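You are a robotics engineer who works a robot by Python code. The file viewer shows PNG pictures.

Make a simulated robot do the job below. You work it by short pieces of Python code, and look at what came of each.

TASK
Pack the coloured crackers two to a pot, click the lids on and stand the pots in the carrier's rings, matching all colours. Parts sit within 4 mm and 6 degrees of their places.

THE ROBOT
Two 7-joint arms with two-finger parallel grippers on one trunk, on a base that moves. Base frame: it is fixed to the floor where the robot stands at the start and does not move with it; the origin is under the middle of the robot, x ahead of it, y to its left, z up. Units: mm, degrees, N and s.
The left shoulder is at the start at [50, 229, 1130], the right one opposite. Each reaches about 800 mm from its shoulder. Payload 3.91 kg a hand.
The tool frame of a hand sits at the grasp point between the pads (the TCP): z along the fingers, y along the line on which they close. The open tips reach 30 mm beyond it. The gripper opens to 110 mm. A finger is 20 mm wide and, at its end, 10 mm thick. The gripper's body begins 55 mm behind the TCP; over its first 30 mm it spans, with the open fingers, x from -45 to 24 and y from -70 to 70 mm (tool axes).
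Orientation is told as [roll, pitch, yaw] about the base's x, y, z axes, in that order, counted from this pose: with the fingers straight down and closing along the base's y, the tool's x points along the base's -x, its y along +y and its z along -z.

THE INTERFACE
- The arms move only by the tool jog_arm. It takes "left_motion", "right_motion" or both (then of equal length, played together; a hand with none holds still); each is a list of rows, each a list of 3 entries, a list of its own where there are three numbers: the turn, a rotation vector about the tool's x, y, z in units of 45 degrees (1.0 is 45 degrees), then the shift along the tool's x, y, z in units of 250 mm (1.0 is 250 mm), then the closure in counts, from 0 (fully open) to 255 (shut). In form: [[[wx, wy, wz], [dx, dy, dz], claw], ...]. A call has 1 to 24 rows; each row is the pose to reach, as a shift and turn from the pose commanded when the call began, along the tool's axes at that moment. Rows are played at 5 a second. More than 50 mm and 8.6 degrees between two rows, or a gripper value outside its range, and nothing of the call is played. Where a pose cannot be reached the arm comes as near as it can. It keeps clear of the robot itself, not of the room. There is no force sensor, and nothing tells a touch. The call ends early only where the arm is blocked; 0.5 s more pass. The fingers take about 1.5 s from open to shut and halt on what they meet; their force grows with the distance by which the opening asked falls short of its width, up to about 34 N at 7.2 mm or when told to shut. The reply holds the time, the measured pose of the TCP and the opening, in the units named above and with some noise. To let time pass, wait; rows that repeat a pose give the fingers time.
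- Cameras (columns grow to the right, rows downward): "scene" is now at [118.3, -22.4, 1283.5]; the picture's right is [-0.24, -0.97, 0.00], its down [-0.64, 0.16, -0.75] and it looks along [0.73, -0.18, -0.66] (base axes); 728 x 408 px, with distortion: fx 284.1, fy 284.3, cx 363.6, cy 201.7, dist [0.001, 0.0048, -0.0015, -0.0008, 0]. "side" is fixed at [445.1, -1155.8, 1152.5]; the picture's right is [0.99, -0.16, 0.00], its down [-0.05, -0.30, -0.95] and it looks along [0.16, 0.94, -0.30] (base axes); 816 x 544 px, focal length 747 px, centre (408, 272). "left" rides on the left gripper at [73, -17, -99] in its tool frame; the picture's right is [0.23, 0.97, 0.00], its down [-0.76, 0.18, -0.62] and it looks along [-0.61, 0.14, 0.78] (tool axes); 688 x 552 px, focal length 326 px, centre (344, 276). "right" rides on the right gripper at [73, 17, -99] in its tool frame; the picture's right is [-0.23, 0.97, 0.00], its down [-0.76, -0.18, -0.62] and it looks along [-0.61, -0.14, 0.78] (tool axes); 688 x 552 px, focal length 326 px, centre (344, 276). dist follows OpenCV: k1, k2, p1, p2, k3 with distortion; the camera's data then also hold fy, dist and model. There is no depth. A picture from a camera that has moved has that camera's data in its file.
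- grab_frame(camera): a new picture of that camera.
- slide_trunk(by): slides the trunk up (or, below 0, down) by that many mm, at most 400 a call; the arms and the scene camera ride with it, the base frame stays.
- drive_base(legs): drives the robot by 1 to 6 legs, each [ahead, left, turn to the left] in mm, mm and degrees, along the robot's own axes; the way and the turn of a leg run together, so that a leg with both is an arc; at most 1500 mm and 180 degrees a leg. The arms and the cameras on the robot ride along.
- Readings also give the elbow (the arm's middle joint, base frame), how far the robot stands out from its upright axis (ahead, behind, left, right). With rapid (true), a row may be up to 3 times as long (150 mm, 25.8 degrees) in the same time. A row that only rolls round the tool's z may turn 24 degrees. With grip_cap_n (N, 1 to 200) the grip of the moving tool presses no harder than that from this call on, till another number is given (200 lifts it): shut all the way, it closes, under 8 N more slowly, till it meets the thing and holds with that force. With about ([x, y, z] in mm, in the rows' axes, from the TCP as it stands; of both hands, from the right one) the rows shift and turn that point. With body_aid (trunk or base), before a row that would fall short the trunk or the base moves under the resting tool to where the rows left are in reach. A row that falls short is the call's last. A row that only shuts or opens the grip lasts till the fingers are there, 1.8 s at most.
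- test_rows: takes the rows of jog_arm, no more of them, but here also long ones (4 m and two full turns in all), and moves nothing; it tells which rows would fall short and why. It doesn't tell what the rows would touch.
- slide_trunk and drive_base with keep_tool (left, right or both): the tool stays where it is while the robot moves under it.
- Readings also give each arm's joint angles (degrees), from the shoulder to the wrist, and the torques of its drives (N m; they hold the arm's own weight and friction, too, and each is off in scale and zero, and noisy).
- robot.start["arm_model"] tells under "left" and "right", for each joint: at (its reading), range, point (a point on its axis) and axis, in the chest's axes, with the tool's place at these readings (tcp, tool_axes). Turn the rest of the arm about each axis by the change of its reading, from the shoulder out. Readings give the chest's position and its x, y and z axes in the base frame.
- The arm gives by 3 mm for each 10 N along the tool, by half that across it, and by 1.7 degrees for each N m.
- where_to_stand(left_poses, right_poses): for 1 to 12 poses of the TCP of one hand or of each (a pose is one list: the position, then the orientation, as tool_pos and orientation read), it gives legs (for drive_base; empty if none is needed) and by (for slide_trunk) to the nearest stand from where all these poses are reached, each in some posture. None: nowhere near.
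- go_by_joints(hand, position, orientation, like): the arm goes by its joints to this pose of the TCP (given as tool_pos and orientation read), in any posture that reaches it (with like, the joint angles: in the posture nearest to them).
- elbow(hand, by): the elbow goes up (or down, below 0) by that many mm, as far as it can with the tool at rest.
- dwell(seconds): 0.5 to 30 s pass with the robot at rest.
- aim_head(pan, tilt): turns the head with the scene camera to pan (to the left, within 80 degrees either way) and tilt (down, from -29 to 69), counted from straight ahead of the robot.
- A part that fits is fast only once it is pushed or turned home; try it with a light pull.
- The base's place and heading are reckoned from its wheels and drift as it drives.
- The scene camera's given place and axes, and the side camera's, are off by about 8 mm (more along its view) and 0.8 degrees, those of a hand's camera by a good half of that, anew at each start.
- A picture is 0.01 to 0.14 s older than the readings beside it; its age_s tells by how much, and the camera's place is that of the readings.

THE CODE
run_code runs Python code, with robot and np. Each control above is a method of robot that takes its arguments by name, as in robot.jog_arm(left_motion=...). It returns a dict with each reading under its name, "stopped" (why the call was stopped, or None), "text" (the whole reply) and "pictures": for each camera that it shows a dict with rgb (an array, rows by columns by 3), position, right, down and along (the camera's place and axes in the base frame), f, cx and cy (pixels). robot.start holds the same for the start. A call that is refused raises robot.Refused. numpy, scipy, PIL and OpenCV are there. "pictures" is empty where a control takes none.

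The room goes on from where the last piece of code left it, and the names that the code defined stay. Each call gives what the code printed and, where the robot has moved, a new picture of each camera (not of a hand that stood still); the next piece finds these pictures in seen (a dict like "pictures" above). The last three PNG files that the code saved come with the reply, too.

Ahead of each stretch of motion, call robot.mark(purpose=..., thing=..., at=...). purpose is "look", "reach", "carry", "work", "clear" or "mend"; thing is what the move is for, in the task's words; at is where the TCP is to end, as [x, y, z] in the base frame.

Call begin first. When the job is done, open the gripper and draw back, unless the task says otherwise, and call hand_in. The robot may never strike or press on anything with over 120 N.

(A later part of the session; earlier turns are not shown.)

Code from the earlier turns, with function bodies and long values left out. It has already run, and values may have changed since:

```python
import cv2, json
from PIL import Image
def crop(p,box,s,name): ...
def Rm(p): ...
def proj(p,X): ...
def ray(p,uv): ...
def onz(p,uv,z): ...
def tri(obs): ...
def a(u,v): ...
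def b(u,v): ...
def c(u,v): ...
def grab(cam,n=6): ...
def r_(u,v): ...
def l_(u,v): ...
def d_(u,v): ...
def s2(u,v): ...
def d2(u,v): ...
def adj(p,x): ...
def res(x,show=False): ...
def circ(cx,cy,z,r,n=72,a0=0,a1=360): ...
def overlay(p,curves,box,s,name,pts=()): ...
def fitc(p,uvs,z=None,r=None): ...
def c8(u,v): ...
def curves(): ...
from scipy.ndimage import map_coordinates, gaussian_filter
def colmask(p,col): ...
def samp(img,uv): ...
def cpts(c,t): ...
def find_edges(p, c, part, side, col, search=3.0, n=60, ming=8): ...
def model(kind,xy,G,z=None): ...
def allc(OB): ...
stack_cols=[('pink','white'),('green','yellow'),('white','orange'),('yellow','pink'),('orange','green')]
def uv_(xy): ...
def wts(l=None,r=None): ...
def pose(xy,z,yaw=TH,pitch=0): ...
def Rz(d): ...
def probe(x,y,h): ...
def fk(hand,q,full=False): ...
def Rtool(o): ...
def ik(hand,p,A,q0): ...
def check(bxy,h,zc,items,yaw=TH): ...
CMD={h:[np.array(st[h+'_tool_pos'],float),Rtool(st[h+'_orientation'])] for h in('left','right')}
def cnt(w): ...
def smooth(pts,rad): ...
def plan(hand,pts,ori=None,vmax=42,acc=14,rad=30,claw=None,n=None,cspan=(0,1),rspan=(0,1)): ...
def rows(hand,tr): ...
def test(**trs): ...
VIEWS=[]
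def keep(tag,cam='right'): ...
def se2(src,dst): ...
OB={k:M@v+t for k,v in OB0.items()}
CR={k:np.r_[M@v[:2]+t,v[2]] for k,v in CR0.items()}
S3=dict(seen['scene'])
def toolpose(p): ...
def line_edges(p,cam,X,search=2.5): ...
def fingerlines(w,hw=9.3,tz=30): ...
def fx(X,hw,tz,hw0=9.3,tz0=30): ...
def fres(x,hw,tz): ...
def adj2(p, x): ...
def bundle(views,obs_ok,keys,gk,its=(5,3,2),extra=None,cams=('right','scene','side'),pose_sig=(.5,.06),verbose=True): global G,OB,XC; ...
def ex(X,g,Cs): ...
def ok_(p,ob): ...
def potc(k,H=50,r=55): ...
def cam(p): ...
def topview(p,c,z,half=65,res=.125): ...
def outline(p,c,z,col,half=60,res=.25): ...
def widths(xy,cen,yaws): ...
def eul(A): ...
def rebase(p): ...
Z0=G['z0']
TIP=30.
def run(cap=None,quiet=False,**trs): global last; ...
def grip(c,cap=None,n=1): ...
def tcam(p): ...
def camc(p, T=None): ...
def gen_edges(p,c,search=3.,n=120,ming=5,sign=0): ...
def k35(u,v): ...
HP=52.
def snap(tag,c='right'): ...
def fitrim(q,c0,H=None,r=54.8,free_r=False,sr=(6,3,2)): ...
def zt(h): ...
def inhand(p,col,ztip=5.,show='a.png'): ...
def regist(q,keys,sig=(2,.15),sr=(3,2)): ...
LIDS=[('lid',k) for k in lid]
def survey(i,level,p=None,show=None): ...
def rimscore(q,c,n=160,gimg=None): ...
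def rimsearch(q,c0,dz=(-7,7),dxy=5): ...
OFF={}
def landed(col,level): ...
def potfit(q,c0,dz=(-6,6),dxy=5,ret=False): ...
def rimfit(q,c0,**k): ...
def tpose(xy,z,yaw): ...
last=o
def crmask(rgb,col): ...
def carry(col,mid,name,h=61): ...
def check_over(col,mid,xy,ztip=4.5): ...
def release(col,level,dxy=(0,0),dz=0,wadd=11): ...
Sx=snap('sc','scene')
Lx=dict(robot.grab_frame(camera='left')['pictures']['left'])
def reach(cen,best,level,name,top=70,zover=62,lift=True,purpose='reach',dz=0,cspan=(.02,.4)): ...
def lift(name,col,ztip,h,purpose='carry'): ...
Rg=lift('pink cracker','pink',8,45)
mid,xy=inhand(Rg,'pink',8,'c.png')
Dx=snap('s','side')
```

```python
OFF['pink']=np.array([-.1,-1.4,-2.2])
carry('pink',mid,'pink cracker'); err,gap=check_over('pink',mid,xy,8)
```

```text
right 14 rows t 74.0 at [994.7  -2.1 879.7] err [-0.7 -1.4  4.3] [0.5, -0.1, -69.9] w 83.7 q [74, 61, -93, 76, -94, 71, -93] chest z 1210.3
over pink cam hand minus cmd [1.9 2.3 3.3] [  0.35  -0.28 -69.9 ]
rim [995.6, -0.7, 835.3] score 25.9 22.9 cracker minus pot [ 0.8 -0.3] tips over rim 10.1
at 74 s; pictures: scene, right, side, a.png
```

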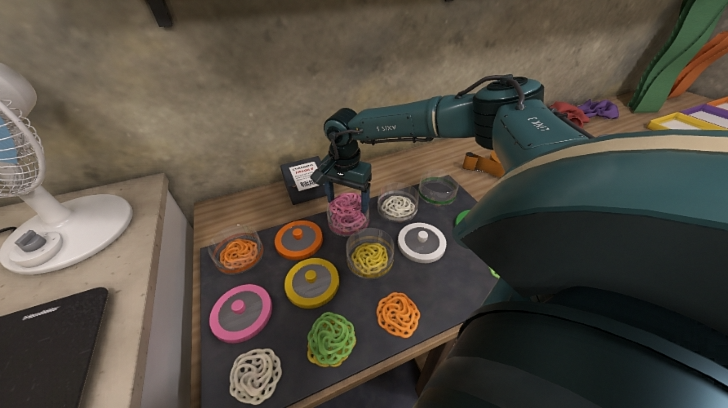

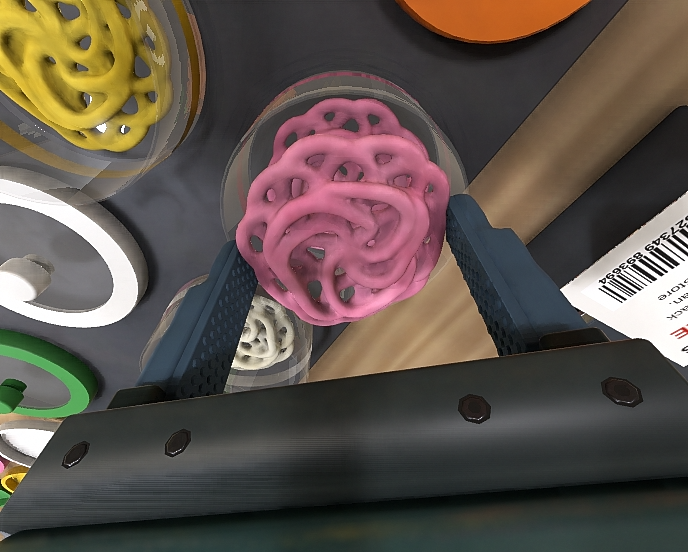

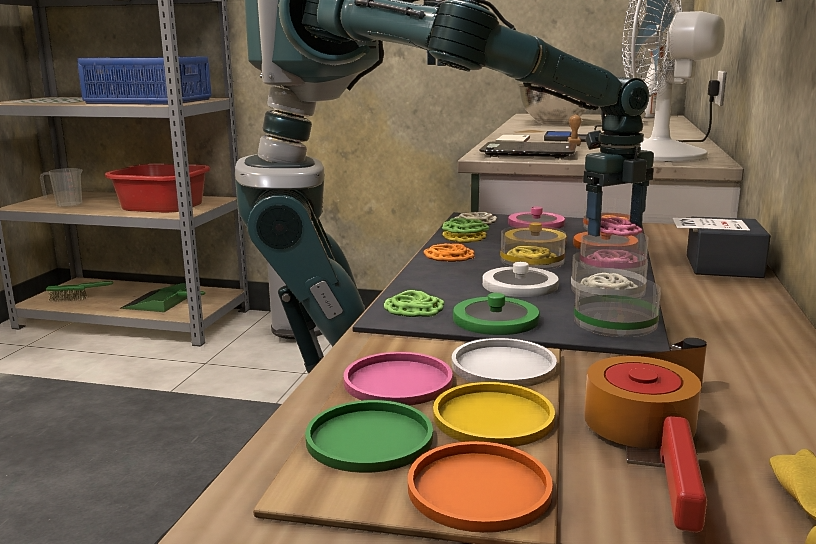

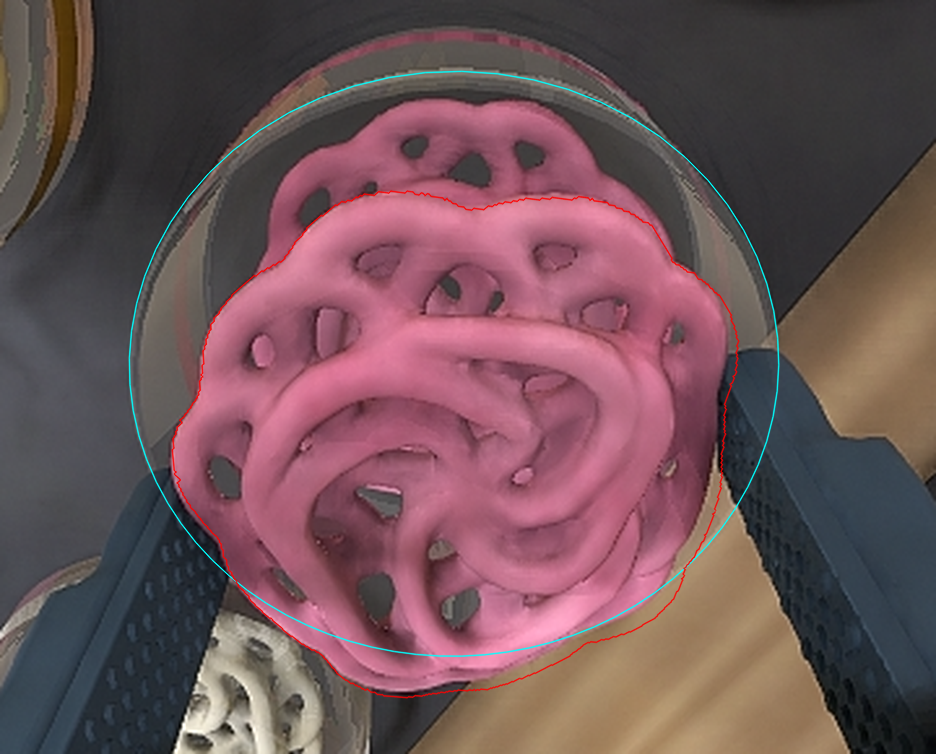

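```python
Rp=release('pink',1,-err,-(gap-3))
Dx=snap('s','side'); crop(Dx,(560,215,670,300),11,'a.png')
```

```text
right 1 rows t 75.2 at [9.949e+02 1.000e-01 8.710e+02] err [0.3 0.5 2.7] [0.5, 0.0, -69.9] w 94.5 q [74, 60, -93, 76, -94, 70, -93] chest z 1210.3
landed pink cam hand minus cmd [1.4 2.8 2.1] [  0.38  -0.21 -69.95]
rim [995.5, -2.8, 836.0] score 34.0 landed off centre [-0.2 -0.3] r 46.8 circle [ 0.  -0.1] 51.5
at 75 s; pictures: scene, right, side, b.png, a.png
```

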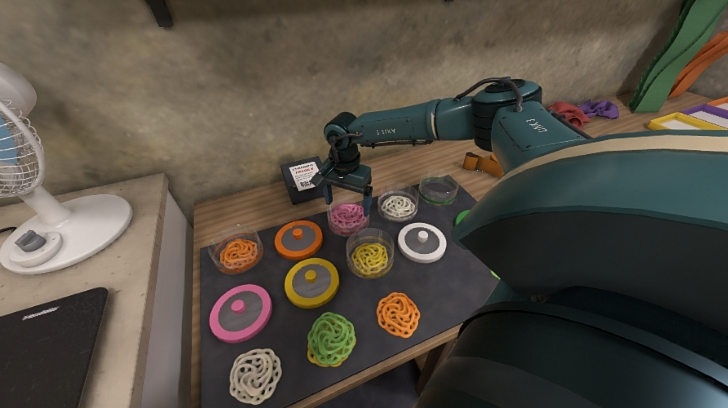

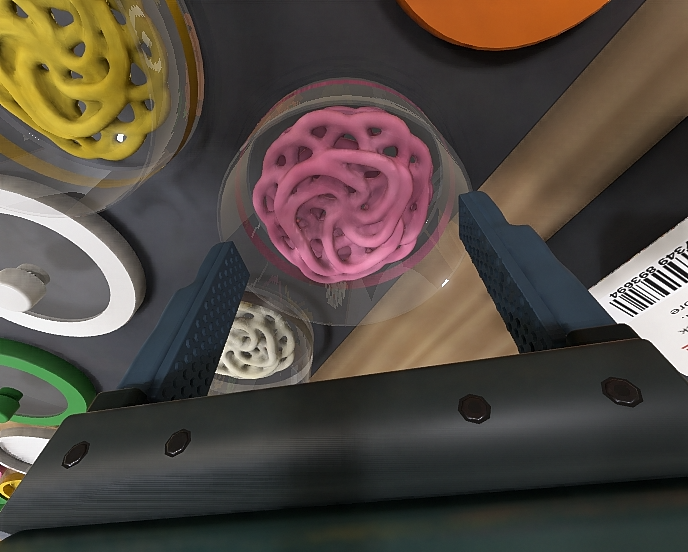

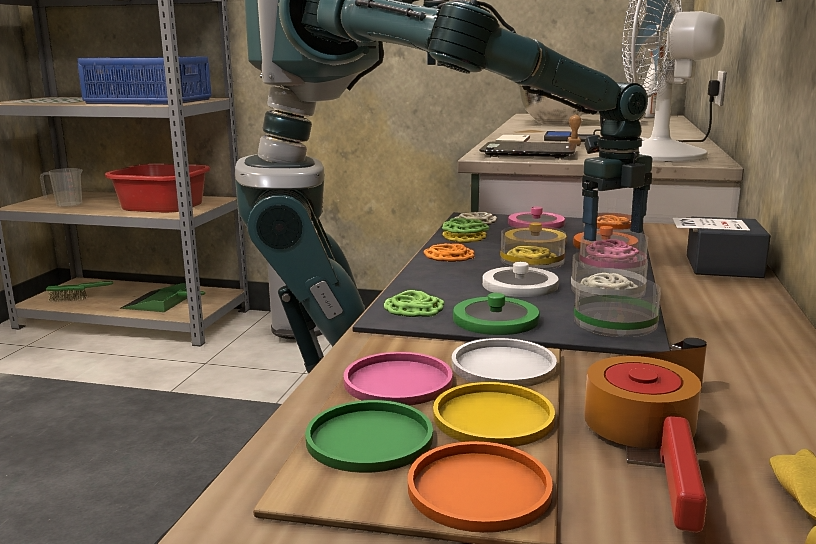

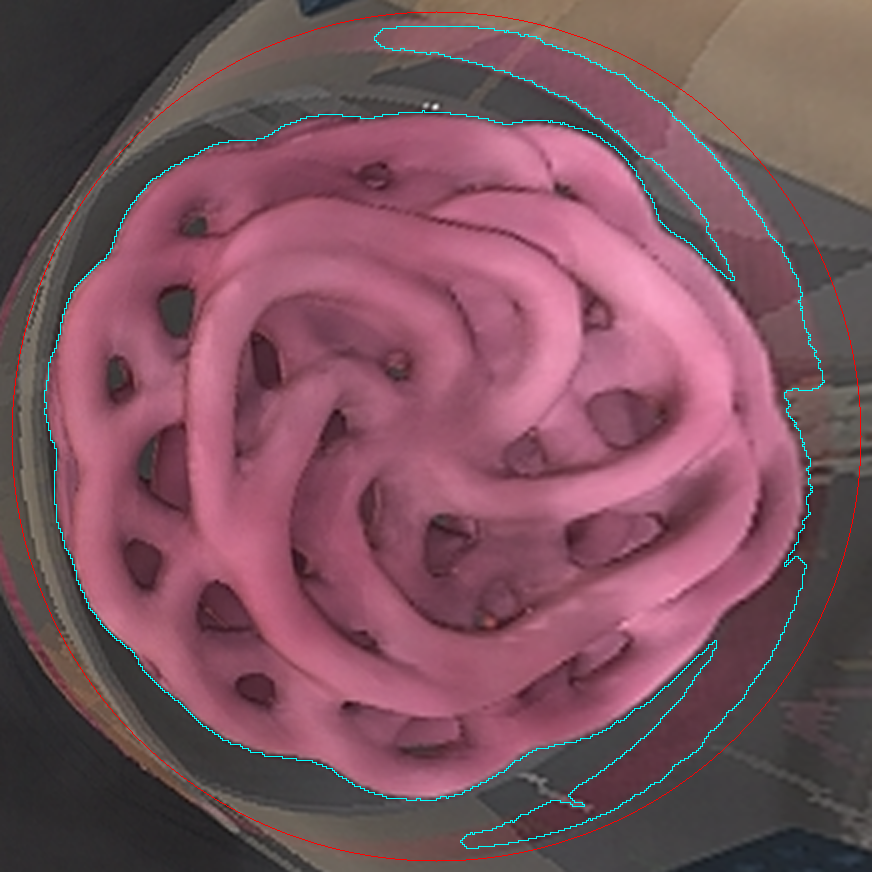

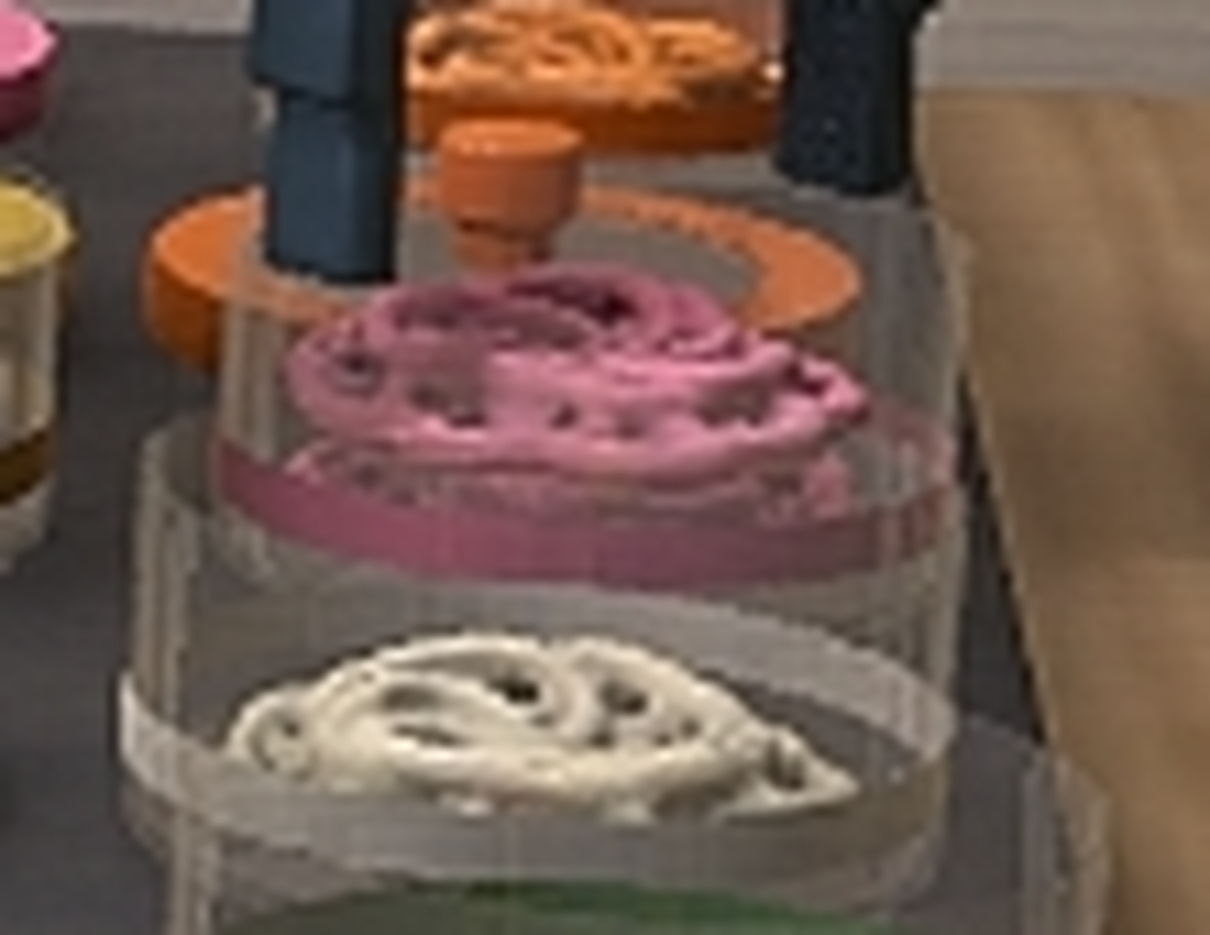

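```python
def hp(rgb):
    g=np.log(rgb.astype(float).max(2)+15); g=gaussian_filter(g,1.2); return (g-gaussian_filter(g,10)).astype(np.float32)
def matchcr(Rg,ztip,xy,Rp,col,level):
    # template: the cracker as held; returns its centroid in the pot
    cen0=cv2.moments(xy.astype(np.float32)); cen0=np.array([cen0['m10'],cen0['m01']])/cen0['m00']
    Tm=hp(topview(tcam(Rg),cen0,-TIP+ztip,46,.25)); q=camc(Rp); c_,_,_=potfit(q,OB['pot',col])
    g=np.arange(-46,46,.25); mk=(np.hypot(g[:,None],g[None])<42).astype(np.float32); best=(-9,)
    for dz in (-2,0,2):
        I=hp(topview(q,c_[:2],c_[2]-HP+10+18*level+dz,56,.25))
        for an in np.arange(-10,10.1,1):
            Tr=cv2.warpAffine(Tm,cv2.getRotationMatrix2D((184,184),an,1),Tm.shape)
            r=cv2.matchTemplate(I,Tr,cv2.TM_CCORR_NORMED,mask=mk); _,mx,_,loc=cv2.minMaxLoc(r)
            if mx>best[0]: best=(mx,an,dz,-(loc[1]-40)*.25,-(loc[0]-40)*.25)
            if dz==0 and (an==-10 or mx>b0[0]): b0=(mx,an,dz,-(loc[1]-40)*.25,-(loc[0]-40)*.25)
    print('match score,turn,dz,offset x,y',np.round(best,2),'at nominal height',np.round(b0,2))
matchcr(Rg,8,xy,Rp,'pink',1)
Sx=snap('sc','scene'); cen,best=survey(1,1,Sx,'c.png')
for i in (0,2): survey(i,0,Sx)
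```

```text
match score,turn,dz,offset x,y [ 0.62 -1.    0.   -1.5   3.25] at nominal height [ 0.62 -1.    0.   -1.5   3.25]
stack 1 green centre [796. 237.] r 44.4 yaw,width [-60.   87.7  88.2   0.5]
stack 0 white centre [851.  366.6] r 44.3 yaw,width [-45.   90.5  90.5  -0.6]
stack 2 orange centre [739.5 112.3] r 45.1 yaw,width [-60.   88.4  88.4   0.1]
at 75 s; pictures: c.png
```

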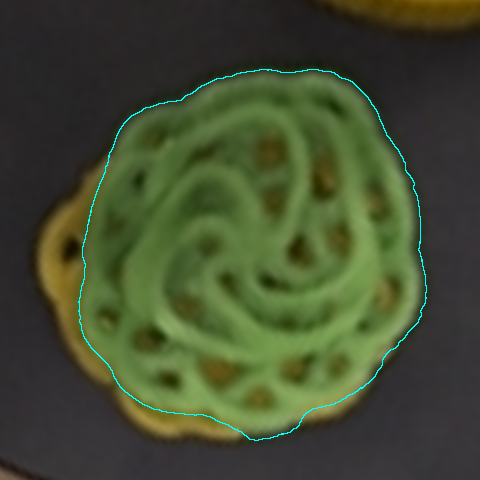

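```python
def support(xy,cen,yw):
    ey=np.array([-np.sin(np.radians(yw)),np.cos(np.radians(yw))]); ex_=np.array([ey[1],-ey[0]])
    s=(xy-cen)@ey; q=(xy-cen)@ex_; k=np.abs(q)<7
    a1,a2=q[s>s.max()-.5],q[s<s.min()+.5]
    return s.max()-s.min(),(s.max()+s.min())/2,a1.mean(),a2.mean(),(s.max()-s[k].max())+(s[k].min()-s.min())
def survey(i,level,p=None,show=None,rng=(-90,-40),q=None,verbose=False):
    col=stack_cols[i][1-level]
    if q is None:
        p=snap('sc','scene') if p is None else p
        q=regist(cam(p),LIDS)[0] if p['cam']!='right' else camc(p)
    xy,cen,req,tv,m=outline(q,CR[i,1][:2],Z0+6.5+18*level,col)
    xs=np.stack([gaussian_filter(xy[:,j],8,mode='wrap') for j in (0,1)],1)
    ys=np.arange(rng[0]-5,rng[1]+6,2.5); Sp=np.array([support(xs,cen,y) for y in ys])
    cost=gaussian_filter(np.maximum(np.abs(Sp[:,2]),np.abs(Sp[:,3]))+3*Sp[:,4],1.2,mode='nearest'); cost[:2]=cost[-2:]=99
    j=cost.argmin(); best=(float(ys[j]),Sp[j,0],Sp[j,0],Sp[j,1])
    if verbose:
        for y,s_ in zip(ys[::2],Sp[::2]): print(y,s_.round(1))
    print('stack',i,col,'centre',cen.round(1),'r',req.round(1),'yaw',ys[j],'width,off,contacts,miss',Sp[j].round(1))
    if show:
        im=tv.copy(); im[cv2.morphologyEx(m.astype(np.uint8),cv2.MORPH_GRADIENT,np.ones((2,2)))>0]=(0,255,255); Image.fromarray(im).save(show)
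    return cen,best
print('pink that crept',np.round(support(xy,mid,-70),1))
cen,best=survey(1,1,Sx,verbose=True); survey(1,1,S3)
```

```text
pink that crept [ 85.7   0.2 -14.6  -9.7   2.1]
-95.0 [92.8 -0.1 12.2  5.5  0.8]
-90.0 [91.9 -0.9  8.6  2.2  0. ]
-85.0 [91.5 -1.1  4.8 -1.   0. ]
-80.0 [90.7 -1.2  5.5 -3.8  0. ]
-75.0 [89.6 -1.2  6.3 -6.6  0. ]
-70.0 [88.5 -1.1  6.6 -9.4  0.1]
-65.0 [ 87.9  -0.6  -9.2 -12.    1.3]
-60.0 [87.5  0.3 -7.  -4.8  0.2]
-55.0 [88.1  0.6 -4.4  1.1  0. ]
-50.0 [88.4  0.7 -1.7 -0.4  0. ]
-45.0 [88.4  0.7  0.9 -2.3  0. ]
-40.0 [87.9  0.8  3.7  1.6  0. ]
-35.0 [87.9  0.3  6.4  7.3  0. ]
stack 1 green centre [796. 237.] r 44.4 yaw -47.5 width,off,contacts,miss [88.5  0.7 -0.5 -1.4  0. ]
stack 1 green centre [796.4 237.1] r 44.6 yaw -50.0 width,off,contacts,miss [88.7  0.4 -0.8 -0.4  0. ]
at 75 s; pictures: none, as the robot has not moved
```

```python
best=(-50.,)+best[1:]
reach(cen,best,1,'green cracker')
Rg=snap('green gripped'); mid,xy=inhand(Rg,'green',8,'c.png'); print(np.round(support(xy,np.zeros(2),-50),1))
```

```text
right 13 rows t 79.5 at [794.3 237.2 832.5] err [-2.2 -0.3  0.9] [0.3, -0.3, -49.9] w 86.2 q [64, 53, -103, 127, -124, 74, -49] chest z 1209.0
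green gripped cam hand minus cmd [-0.5  2.5 -0.8] [  0.36  -0.32 -49.84]
in hand: centroid [ 0.7 -3.2] r 43.7 circle 4.4 -0.9 48.5 max r from mid 50.0
[86.4 -0.9 -4.1 -0.8  0. ]
at 80 s; pictures: scene, right, side, c.png
```

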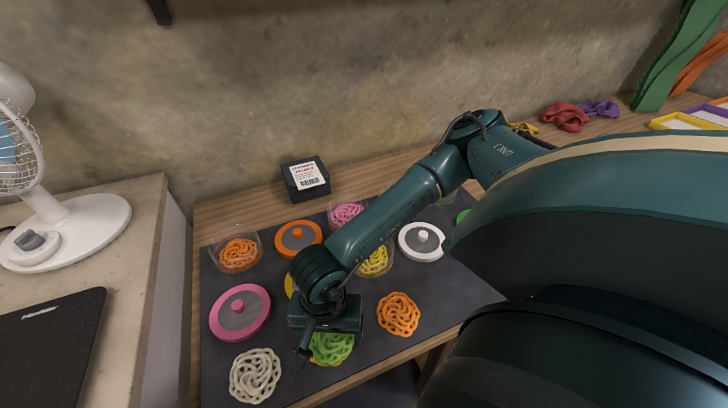

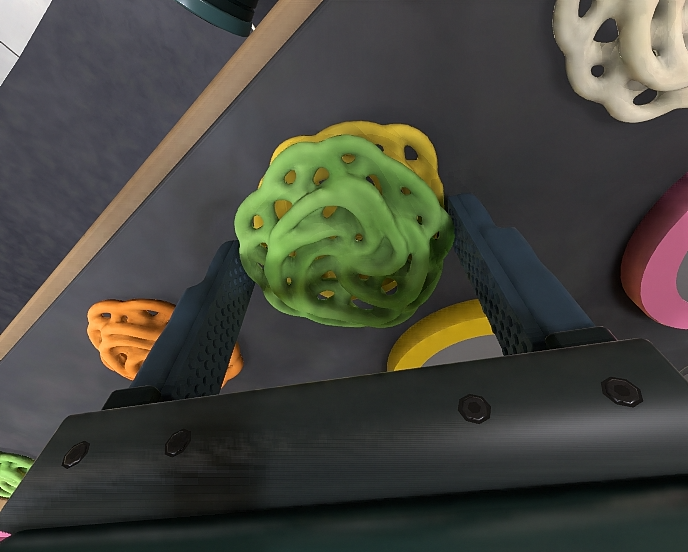

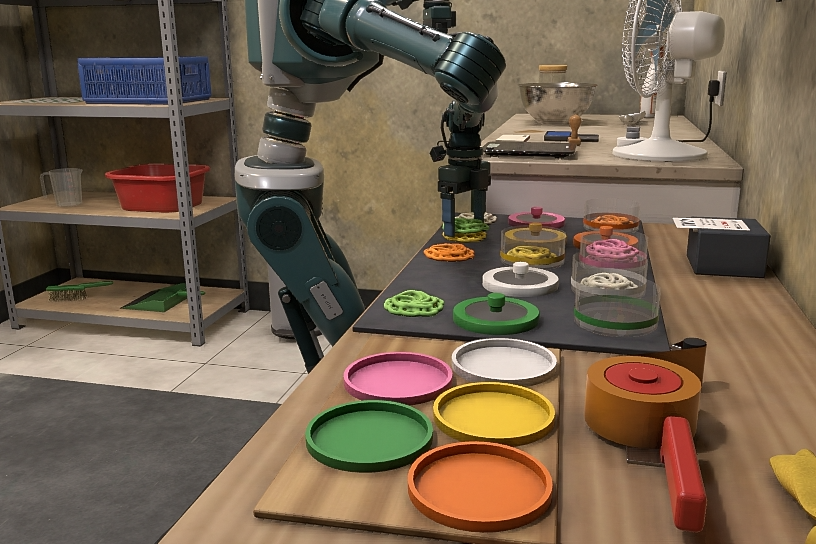

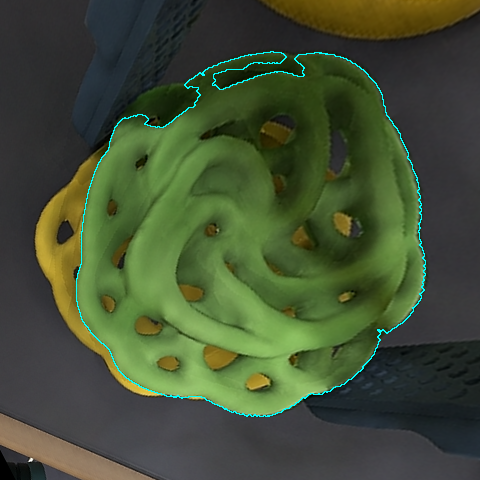

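```python
_crm2=crmask
def crmask(rgb,col):
    if col!='green': return _crm2(rgb,col)
    h=cv2.cvtColor(rgb,cv2.COLOR_RGB2HSV).astype(float); return (h[...,0]>=32)&(h[...,0]<=72)&(h[...,1]>80)&(h[...,2]>22)
mid,xy=inhand(Rg,'green',8.5,'c.png')
carry('green',mid,'green cracker'); err,gap=check_over('green',mid,xy,8.5)
```

```text
in hand: centroid [ 1.9 -2.5] r 44.4 circle 4.2 -0.8 48.5 max r from mid 49.3
right 17 rows t 83.4 at [ 883.4 -255.9  878.4] err [-0.1  0.   1.8] [0.1, -0.4, -49.8] w 86.2 q [68, 74, -93, 46, -77, 68, -160] chest z 1210.5
over green cam hand minus cmd [2.4 2.  2.7] [ 3.000e-02 -4.100e-01 -4.985e+01]
rim [885.5, -258.7, 836.6] score 26.2 21.9 cracker minus pot [0.3 0.6] tips over rim 10.0
at 83 s; pictures: scene, right, side, c.png, a.png
```

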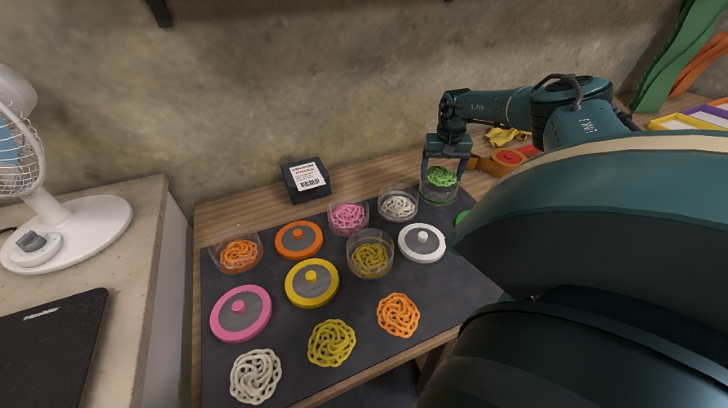

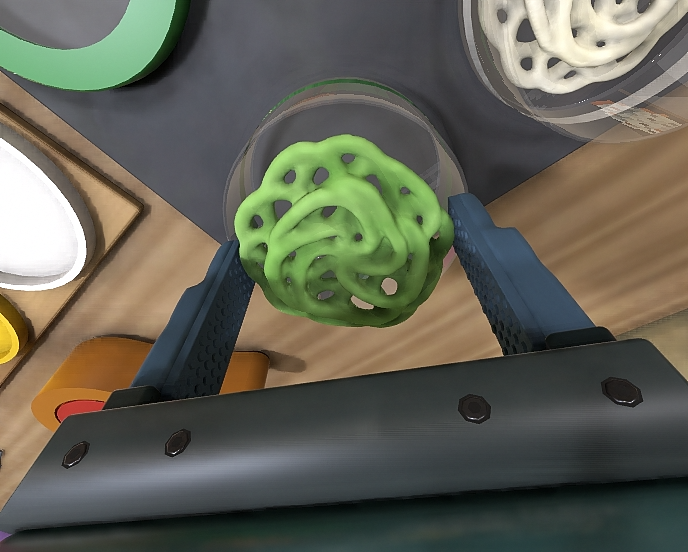

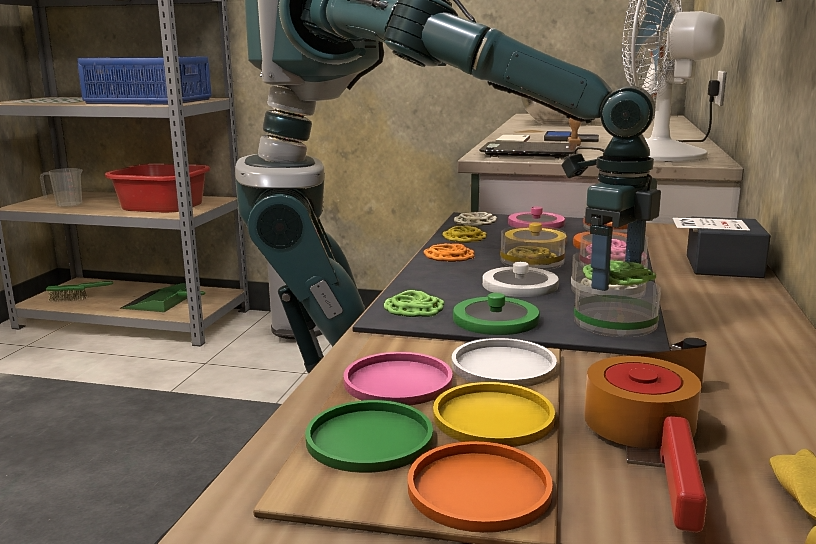

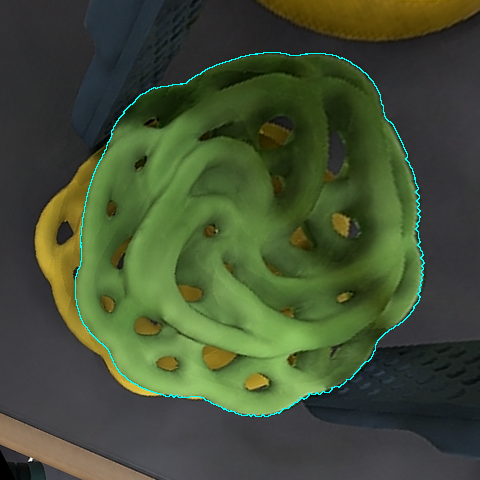

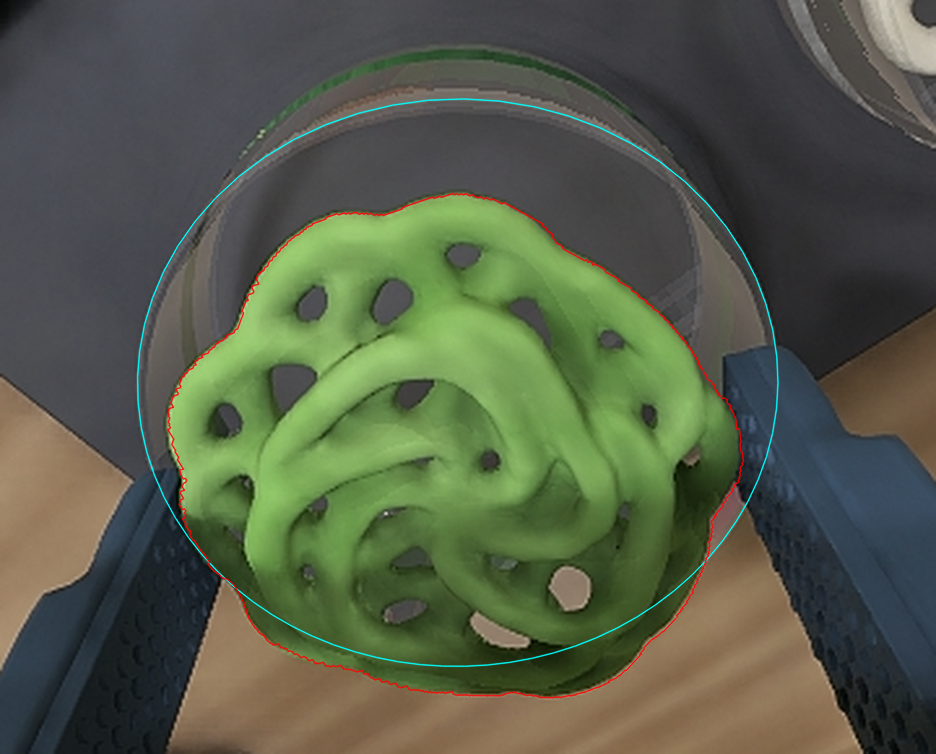

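```python
def release2(col,level,err,gap,mid,xy,ztip,Rg):
    p,A=CMD['right']; w=last['right_gripper_width']
    run(right=plan('right',[p+np.r_[-err,-(gap-3)]],vmax=6,acc=4),quiet=True)
    err,gap=check_over(col,mid,xy,ztip)
    if np.linalg.norm(err)>1.7 or gap<1.5:
        p,A=CMD['right']; run(right=plan('right',[p+np.r_[-.9*err,max(0,2.5-gap)]],vmax=6,acc=4),quiet=True)
        err,gap=check_over(col,mid,xy,ztip)
        if np.linalg.norm(err)>2 or gap<1: raise RuntimeError('not lined up')
    p,A=CMD['right']; run(right=[(p,A,cnt(min(110,w+11)))])
    Rp=landed(col,level); matchcr(Rg,ztip,xy,Rp,col,level); return Rp
Rp=release2('green',0,err,gap,mid,xy,8.5,Rg)
# the lower green cracker, from the side camera and earlier hand views
for p in VIEWS[::-1]:
    if p['tag']=='over orange': break
Dx=snap('s','side'); qD=regist(cam(Dx),LIDS)[0]
print(onz(qD,[(413.5,303)],Z0+8))
```

```text
over green cam hand minus cmd [1.4 1.3 0.5] [-1.000e-02 -4.700e-01 -4.984e+01]
rim [885.3, -259.0, 837.8] score 27.6 21.6 cracker minus pot [0.2 0.3] tips over rim 1.8
right 1 rows t 84.8 at [ 884.  -256.8  872.2] err [ 0.8 -0.3  2.6] [0.1, -0.4, -49.8] w 97.4 q [67, 74, -93, 45, -76, 68, -161] chest z 1210.5
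landed green cam hand minus cmd [1.3 1.3 0.4] [ -0.    -0.48 -49.84]
rim [885.3, -259.0, 837.4] score 36.1 landed off centre [-1.   0.5] r 43.8 circle [1.  1.9] 47.4
match score,turn,dz,offset x,y [ 0.56  1.   -2.   -1.25  0.25] at nominal height [ 0.5   1.    0.   -1.5   0.75]
[[ 629.20210362 -148.34770148  794.63067677]]
at 85 s; pictures: scene, right, side, a.png, b.png
```

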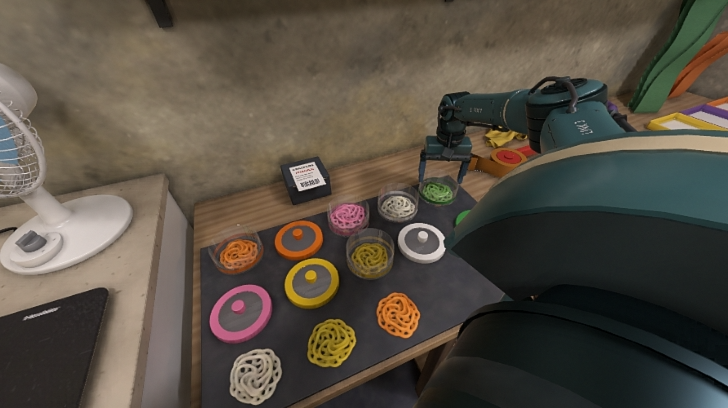

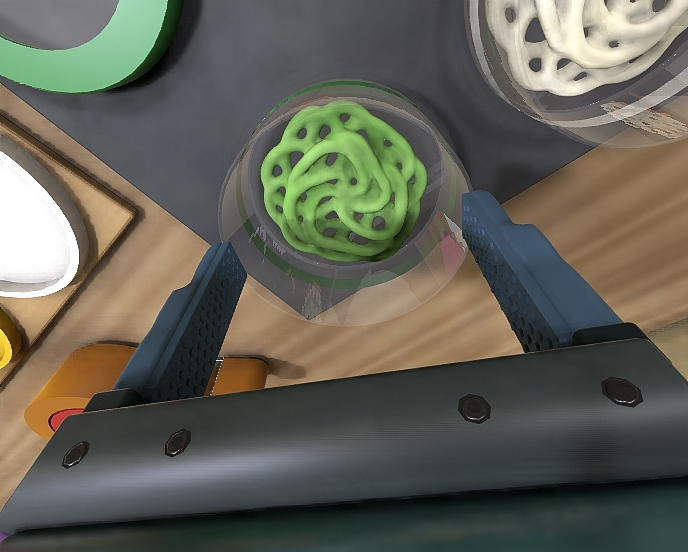

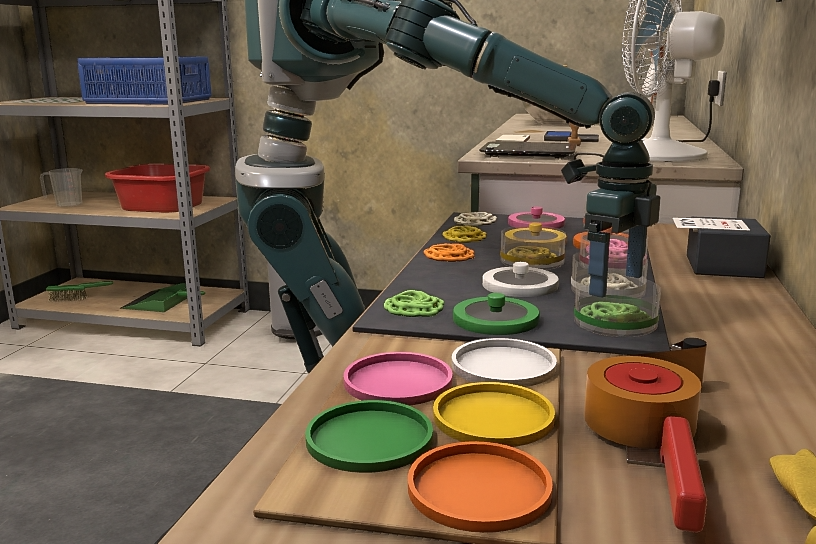

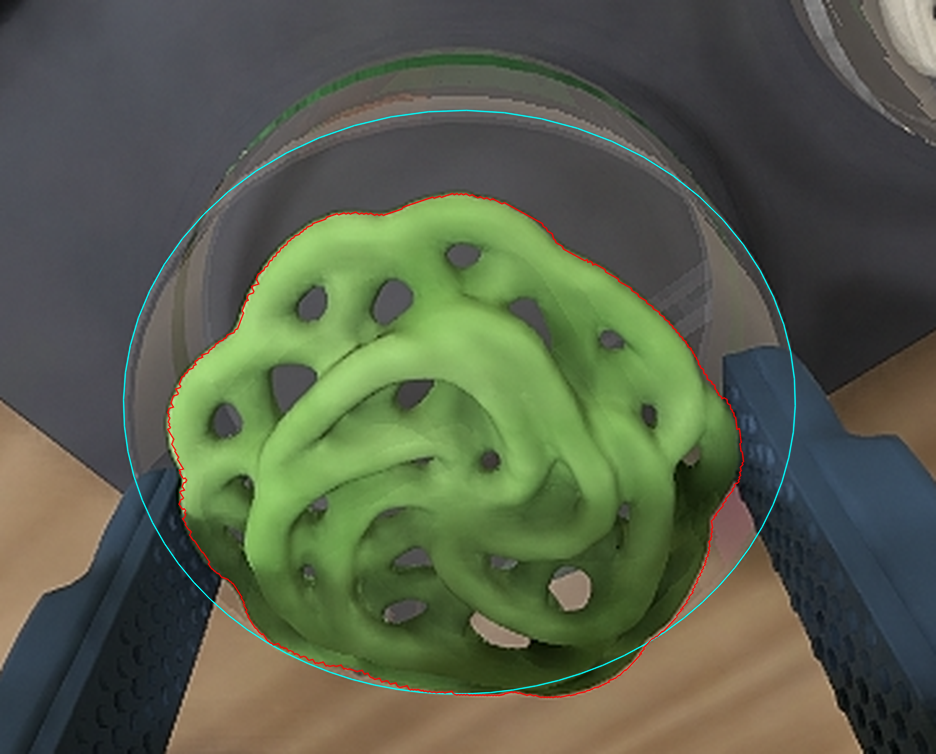

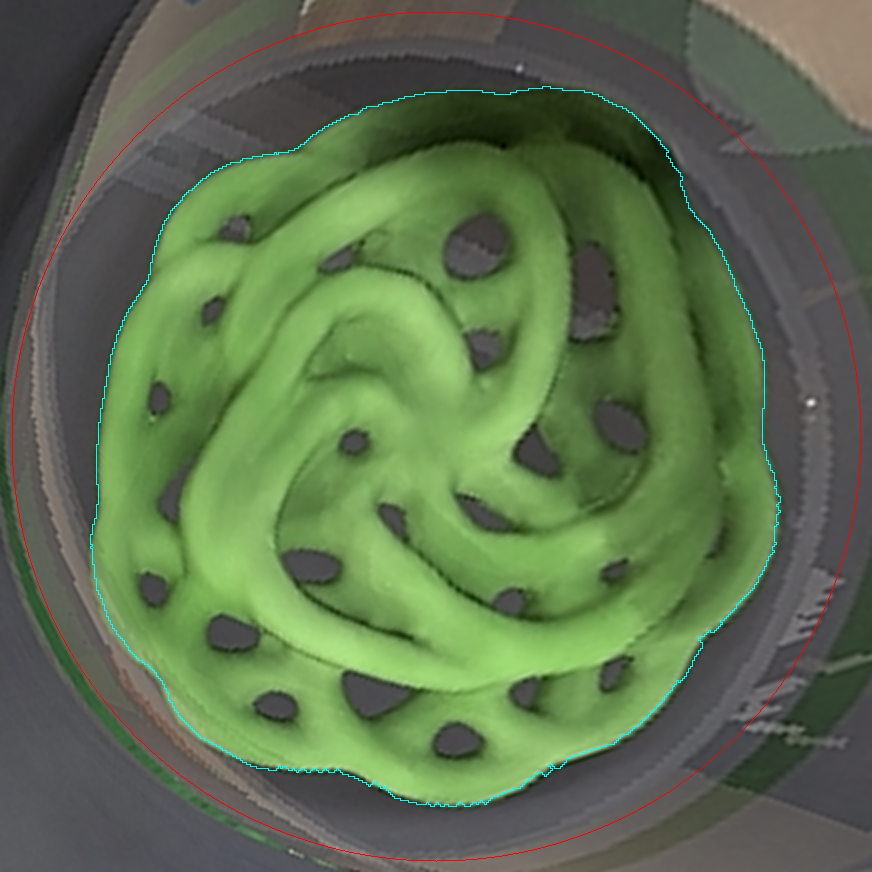

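```python
p=CMD['right'][0]; hov=np.array([628.,-146.,zt(55)])
tr=plan('right',[np.r_[p[:2],zt(68)],np.r_[hov[:2],zt(62)],hov],ori=[0,0,-65],rad=[10,20],vmax=44,acc=10,claw=cnt(107),cspan=(.05,.4))
tt=test(right=tr)['text']; assert tt.startswith('every'),tt
robot.mark(purpose='reach',thing='green cracker',at=[628,-146,zt(0)])
run(right=tr); Rh=snap('hover S5')
cen,best=survey(4,0,Rh,'c.png',rng=(-95,-45),verbose=True)
qq,x=regist(camc(Rh),LIDS,sig=(5,.2),sr=(6,4,2)); print('true minus cmd',(qq['position']-camc(Rh)['position']).round(1))
```

```text
right 11 rows t 87.5 at [ 626.6 -144.7  872.9] err [-1.4  1.3  1.3] [0.2, -0.3, -64.9] w 107.2 q [65, 122, -110, 111, -92, 47, -127] chest z 1209.7
hover S5 cam hand minus cmd [-0.5  2.3  0.4] [  0.12  -0.43 -64.84]
-100.0 [85.5  0.1 -5.6  1.6  0. ]
-95.0 [86.   0.2 -3.2 -0.5  0. ]
-90.0 [86.1  0.4 -0.9 -2.6  0. ]
-85.0 [85.7  0.6  1.6 -4.5  0. ]
-80.0 [84.9  0.7  4.1  0.8  0. ]
-75.0 [85.2  0.1  6.5  6.7  0. ]
-70.0 [85.  -0.5  8.9  4.4  0.1]
-65.0 [84.4 -1.1  5.1  2.2  0.1]
-60.0 [84.4 -1.2  0.4 -0.2  0. ]
-55.0 [84.2 -1.2  0.4 -2.4  0. ]
-50.0 [83.8 -1.  -0.5 -4.5  0. ]
-45.0 [83.6 -0.7 -8.1 -6.2  0.1]
-40.0 [ 84.3   0.3 -13.7  -6.9   0.9]
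stack 4 green centre [ 629.7 -150. ] r 43.4 yaw -57.5 width,off,contacts,miss [84.3 -1.2  0.6 -1.2  0. ]
true minus cmd [0.4 3.5 0.6]
at 87 s; pictures: scene, right, side, c.png
```

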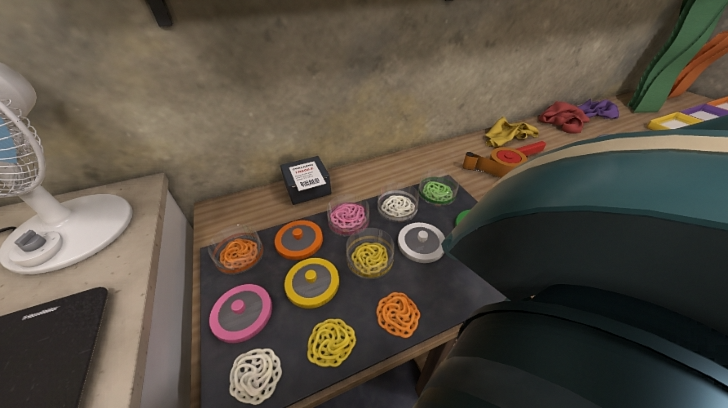

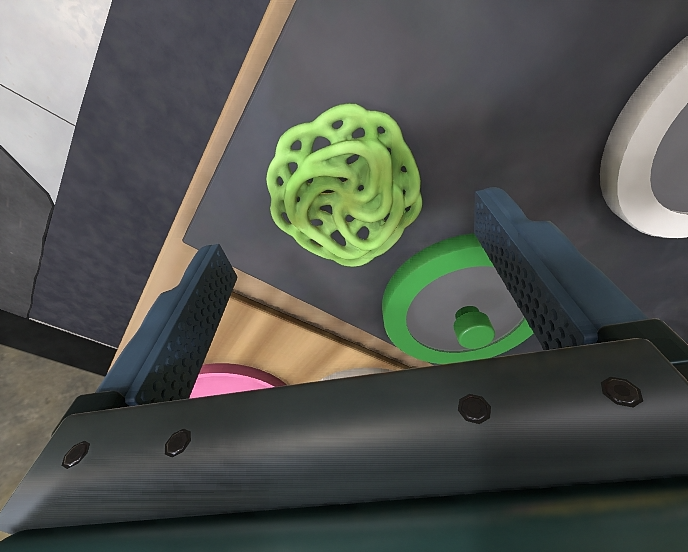

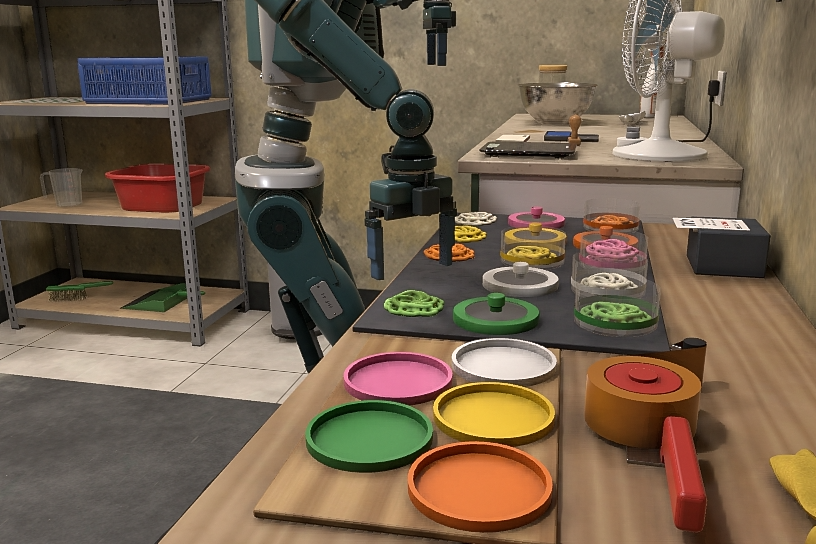

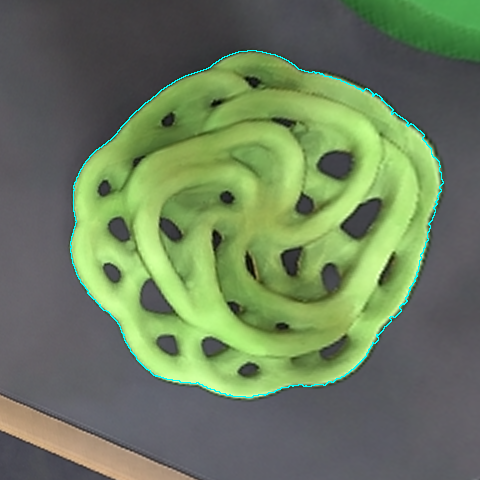

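```python
def descend(cen,best,h,name):
    yaw,_,wd,off=best; ey=np.array([-np.sin(np.radians(yaw)),np.cos(np.radians(yaw))]); tgt=np.r_[cen+off*ey,zt(h)]
    tr=plan('right',[np.r_[tgt[:2],zt(h+28)],tgt],ori=[0,0,yaw],rad=10,vmax=22,acc=8,claw=cnt(wd+14),rspan=(0,.7))
    tr+=[(tr[-1][0],tr[-1][1],255)]
    tt=test(right=tr)['text']; assert tt.startswith('every'),tt
    robot.mark(purpose='reach',thing=name,at=tgt.tolist()); run(cap=5,right=tr)
descend(cen+[0,.8],best,0,'green cracker')
Rg=snap('green gripped'); mid,xy=inhand(Rg,'green',5.5,'c.png'); print(np.round(support(xy,np.zeros(2),best[0]),1))
```

```text
right 6 rows t 90.8 at [ 627.5 -150.6  817.7] err [-1.2 -0.8  1.1] [0.0, -0.1, -57.2] w 83.5 q [68, 114, -120, 104, -93, 38, -133] chest z 1212.8
green gripped cam hand minus cmd [1.5 2.2 0.6] [ -0.07  -0.11 -57.2 ]
in hand: centroid [0.8 1.6] r 43.5 circle 3.5 1.3 47.6 max r from mid 48.7
[84.8 -0.2  0.8 -2.1  0. ]
at 91 s; pictures: scene, right, side, c.png
```

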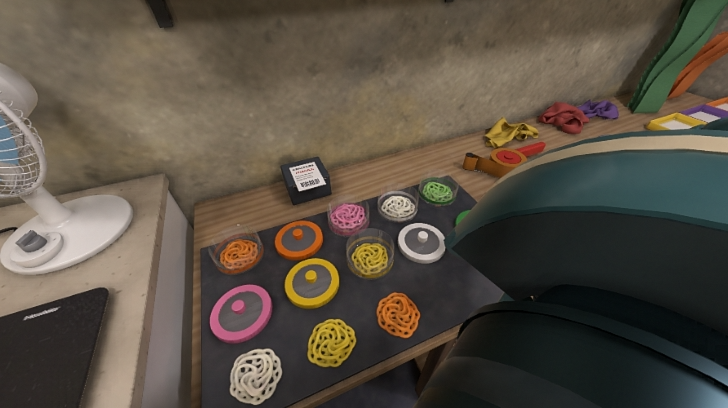

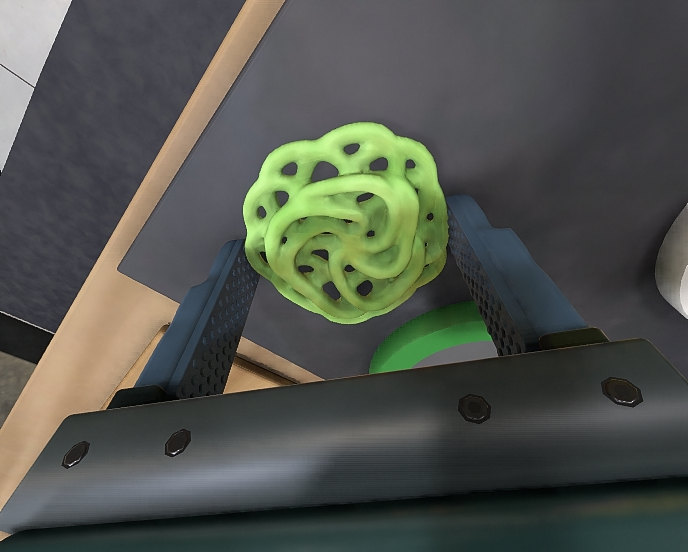

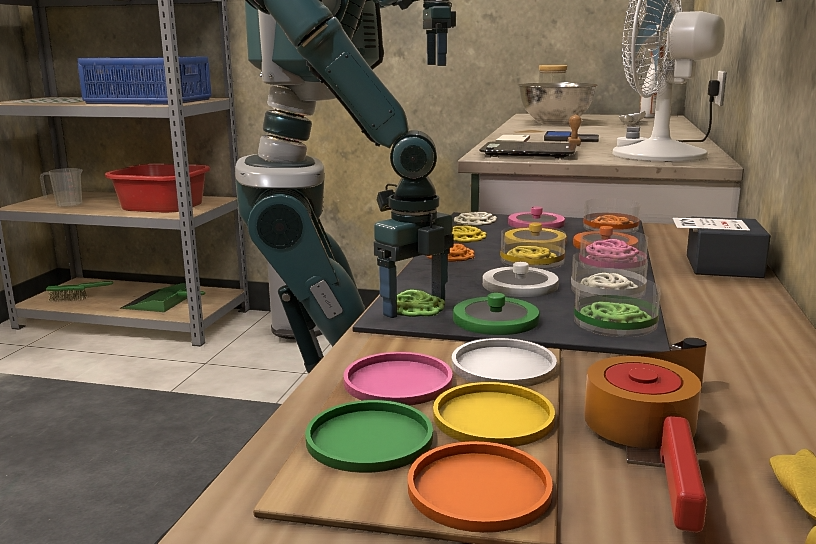

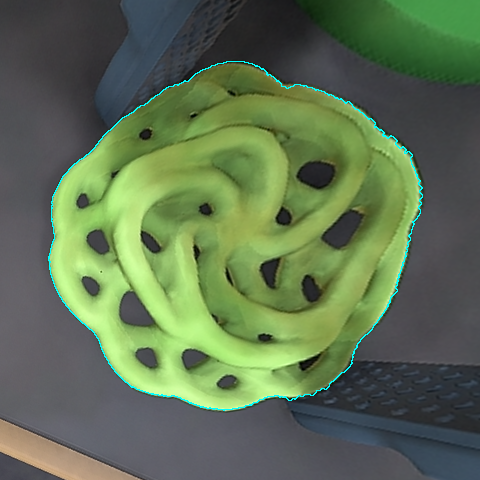

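```python
carry('green',mid,'green cracker'); print(last['right_gripper_width']); err,gap=check_over('green',mid,xy,5.5)
```

```text
right 12 rows t 93.6 at [ 885.2 -260.9  879.1] err [ 1.2 -0.3  2.7] [0.1, -0.2, -57.3] w 83.6 q [66, 73, -90, 43, -78, 70, -154] chest z 1211.2
83.6
over green cam hand minus cmd [2.7 0.4 2.6] [  0.08  -0.21 -57.28]
rim [885.1, -257.9, 835.8] score 25.3 22.8 cracker minus pot [ 0.3 -1.1] tips over rim 10.6
at 94 s; pictures: scene, right, side, a.png
```

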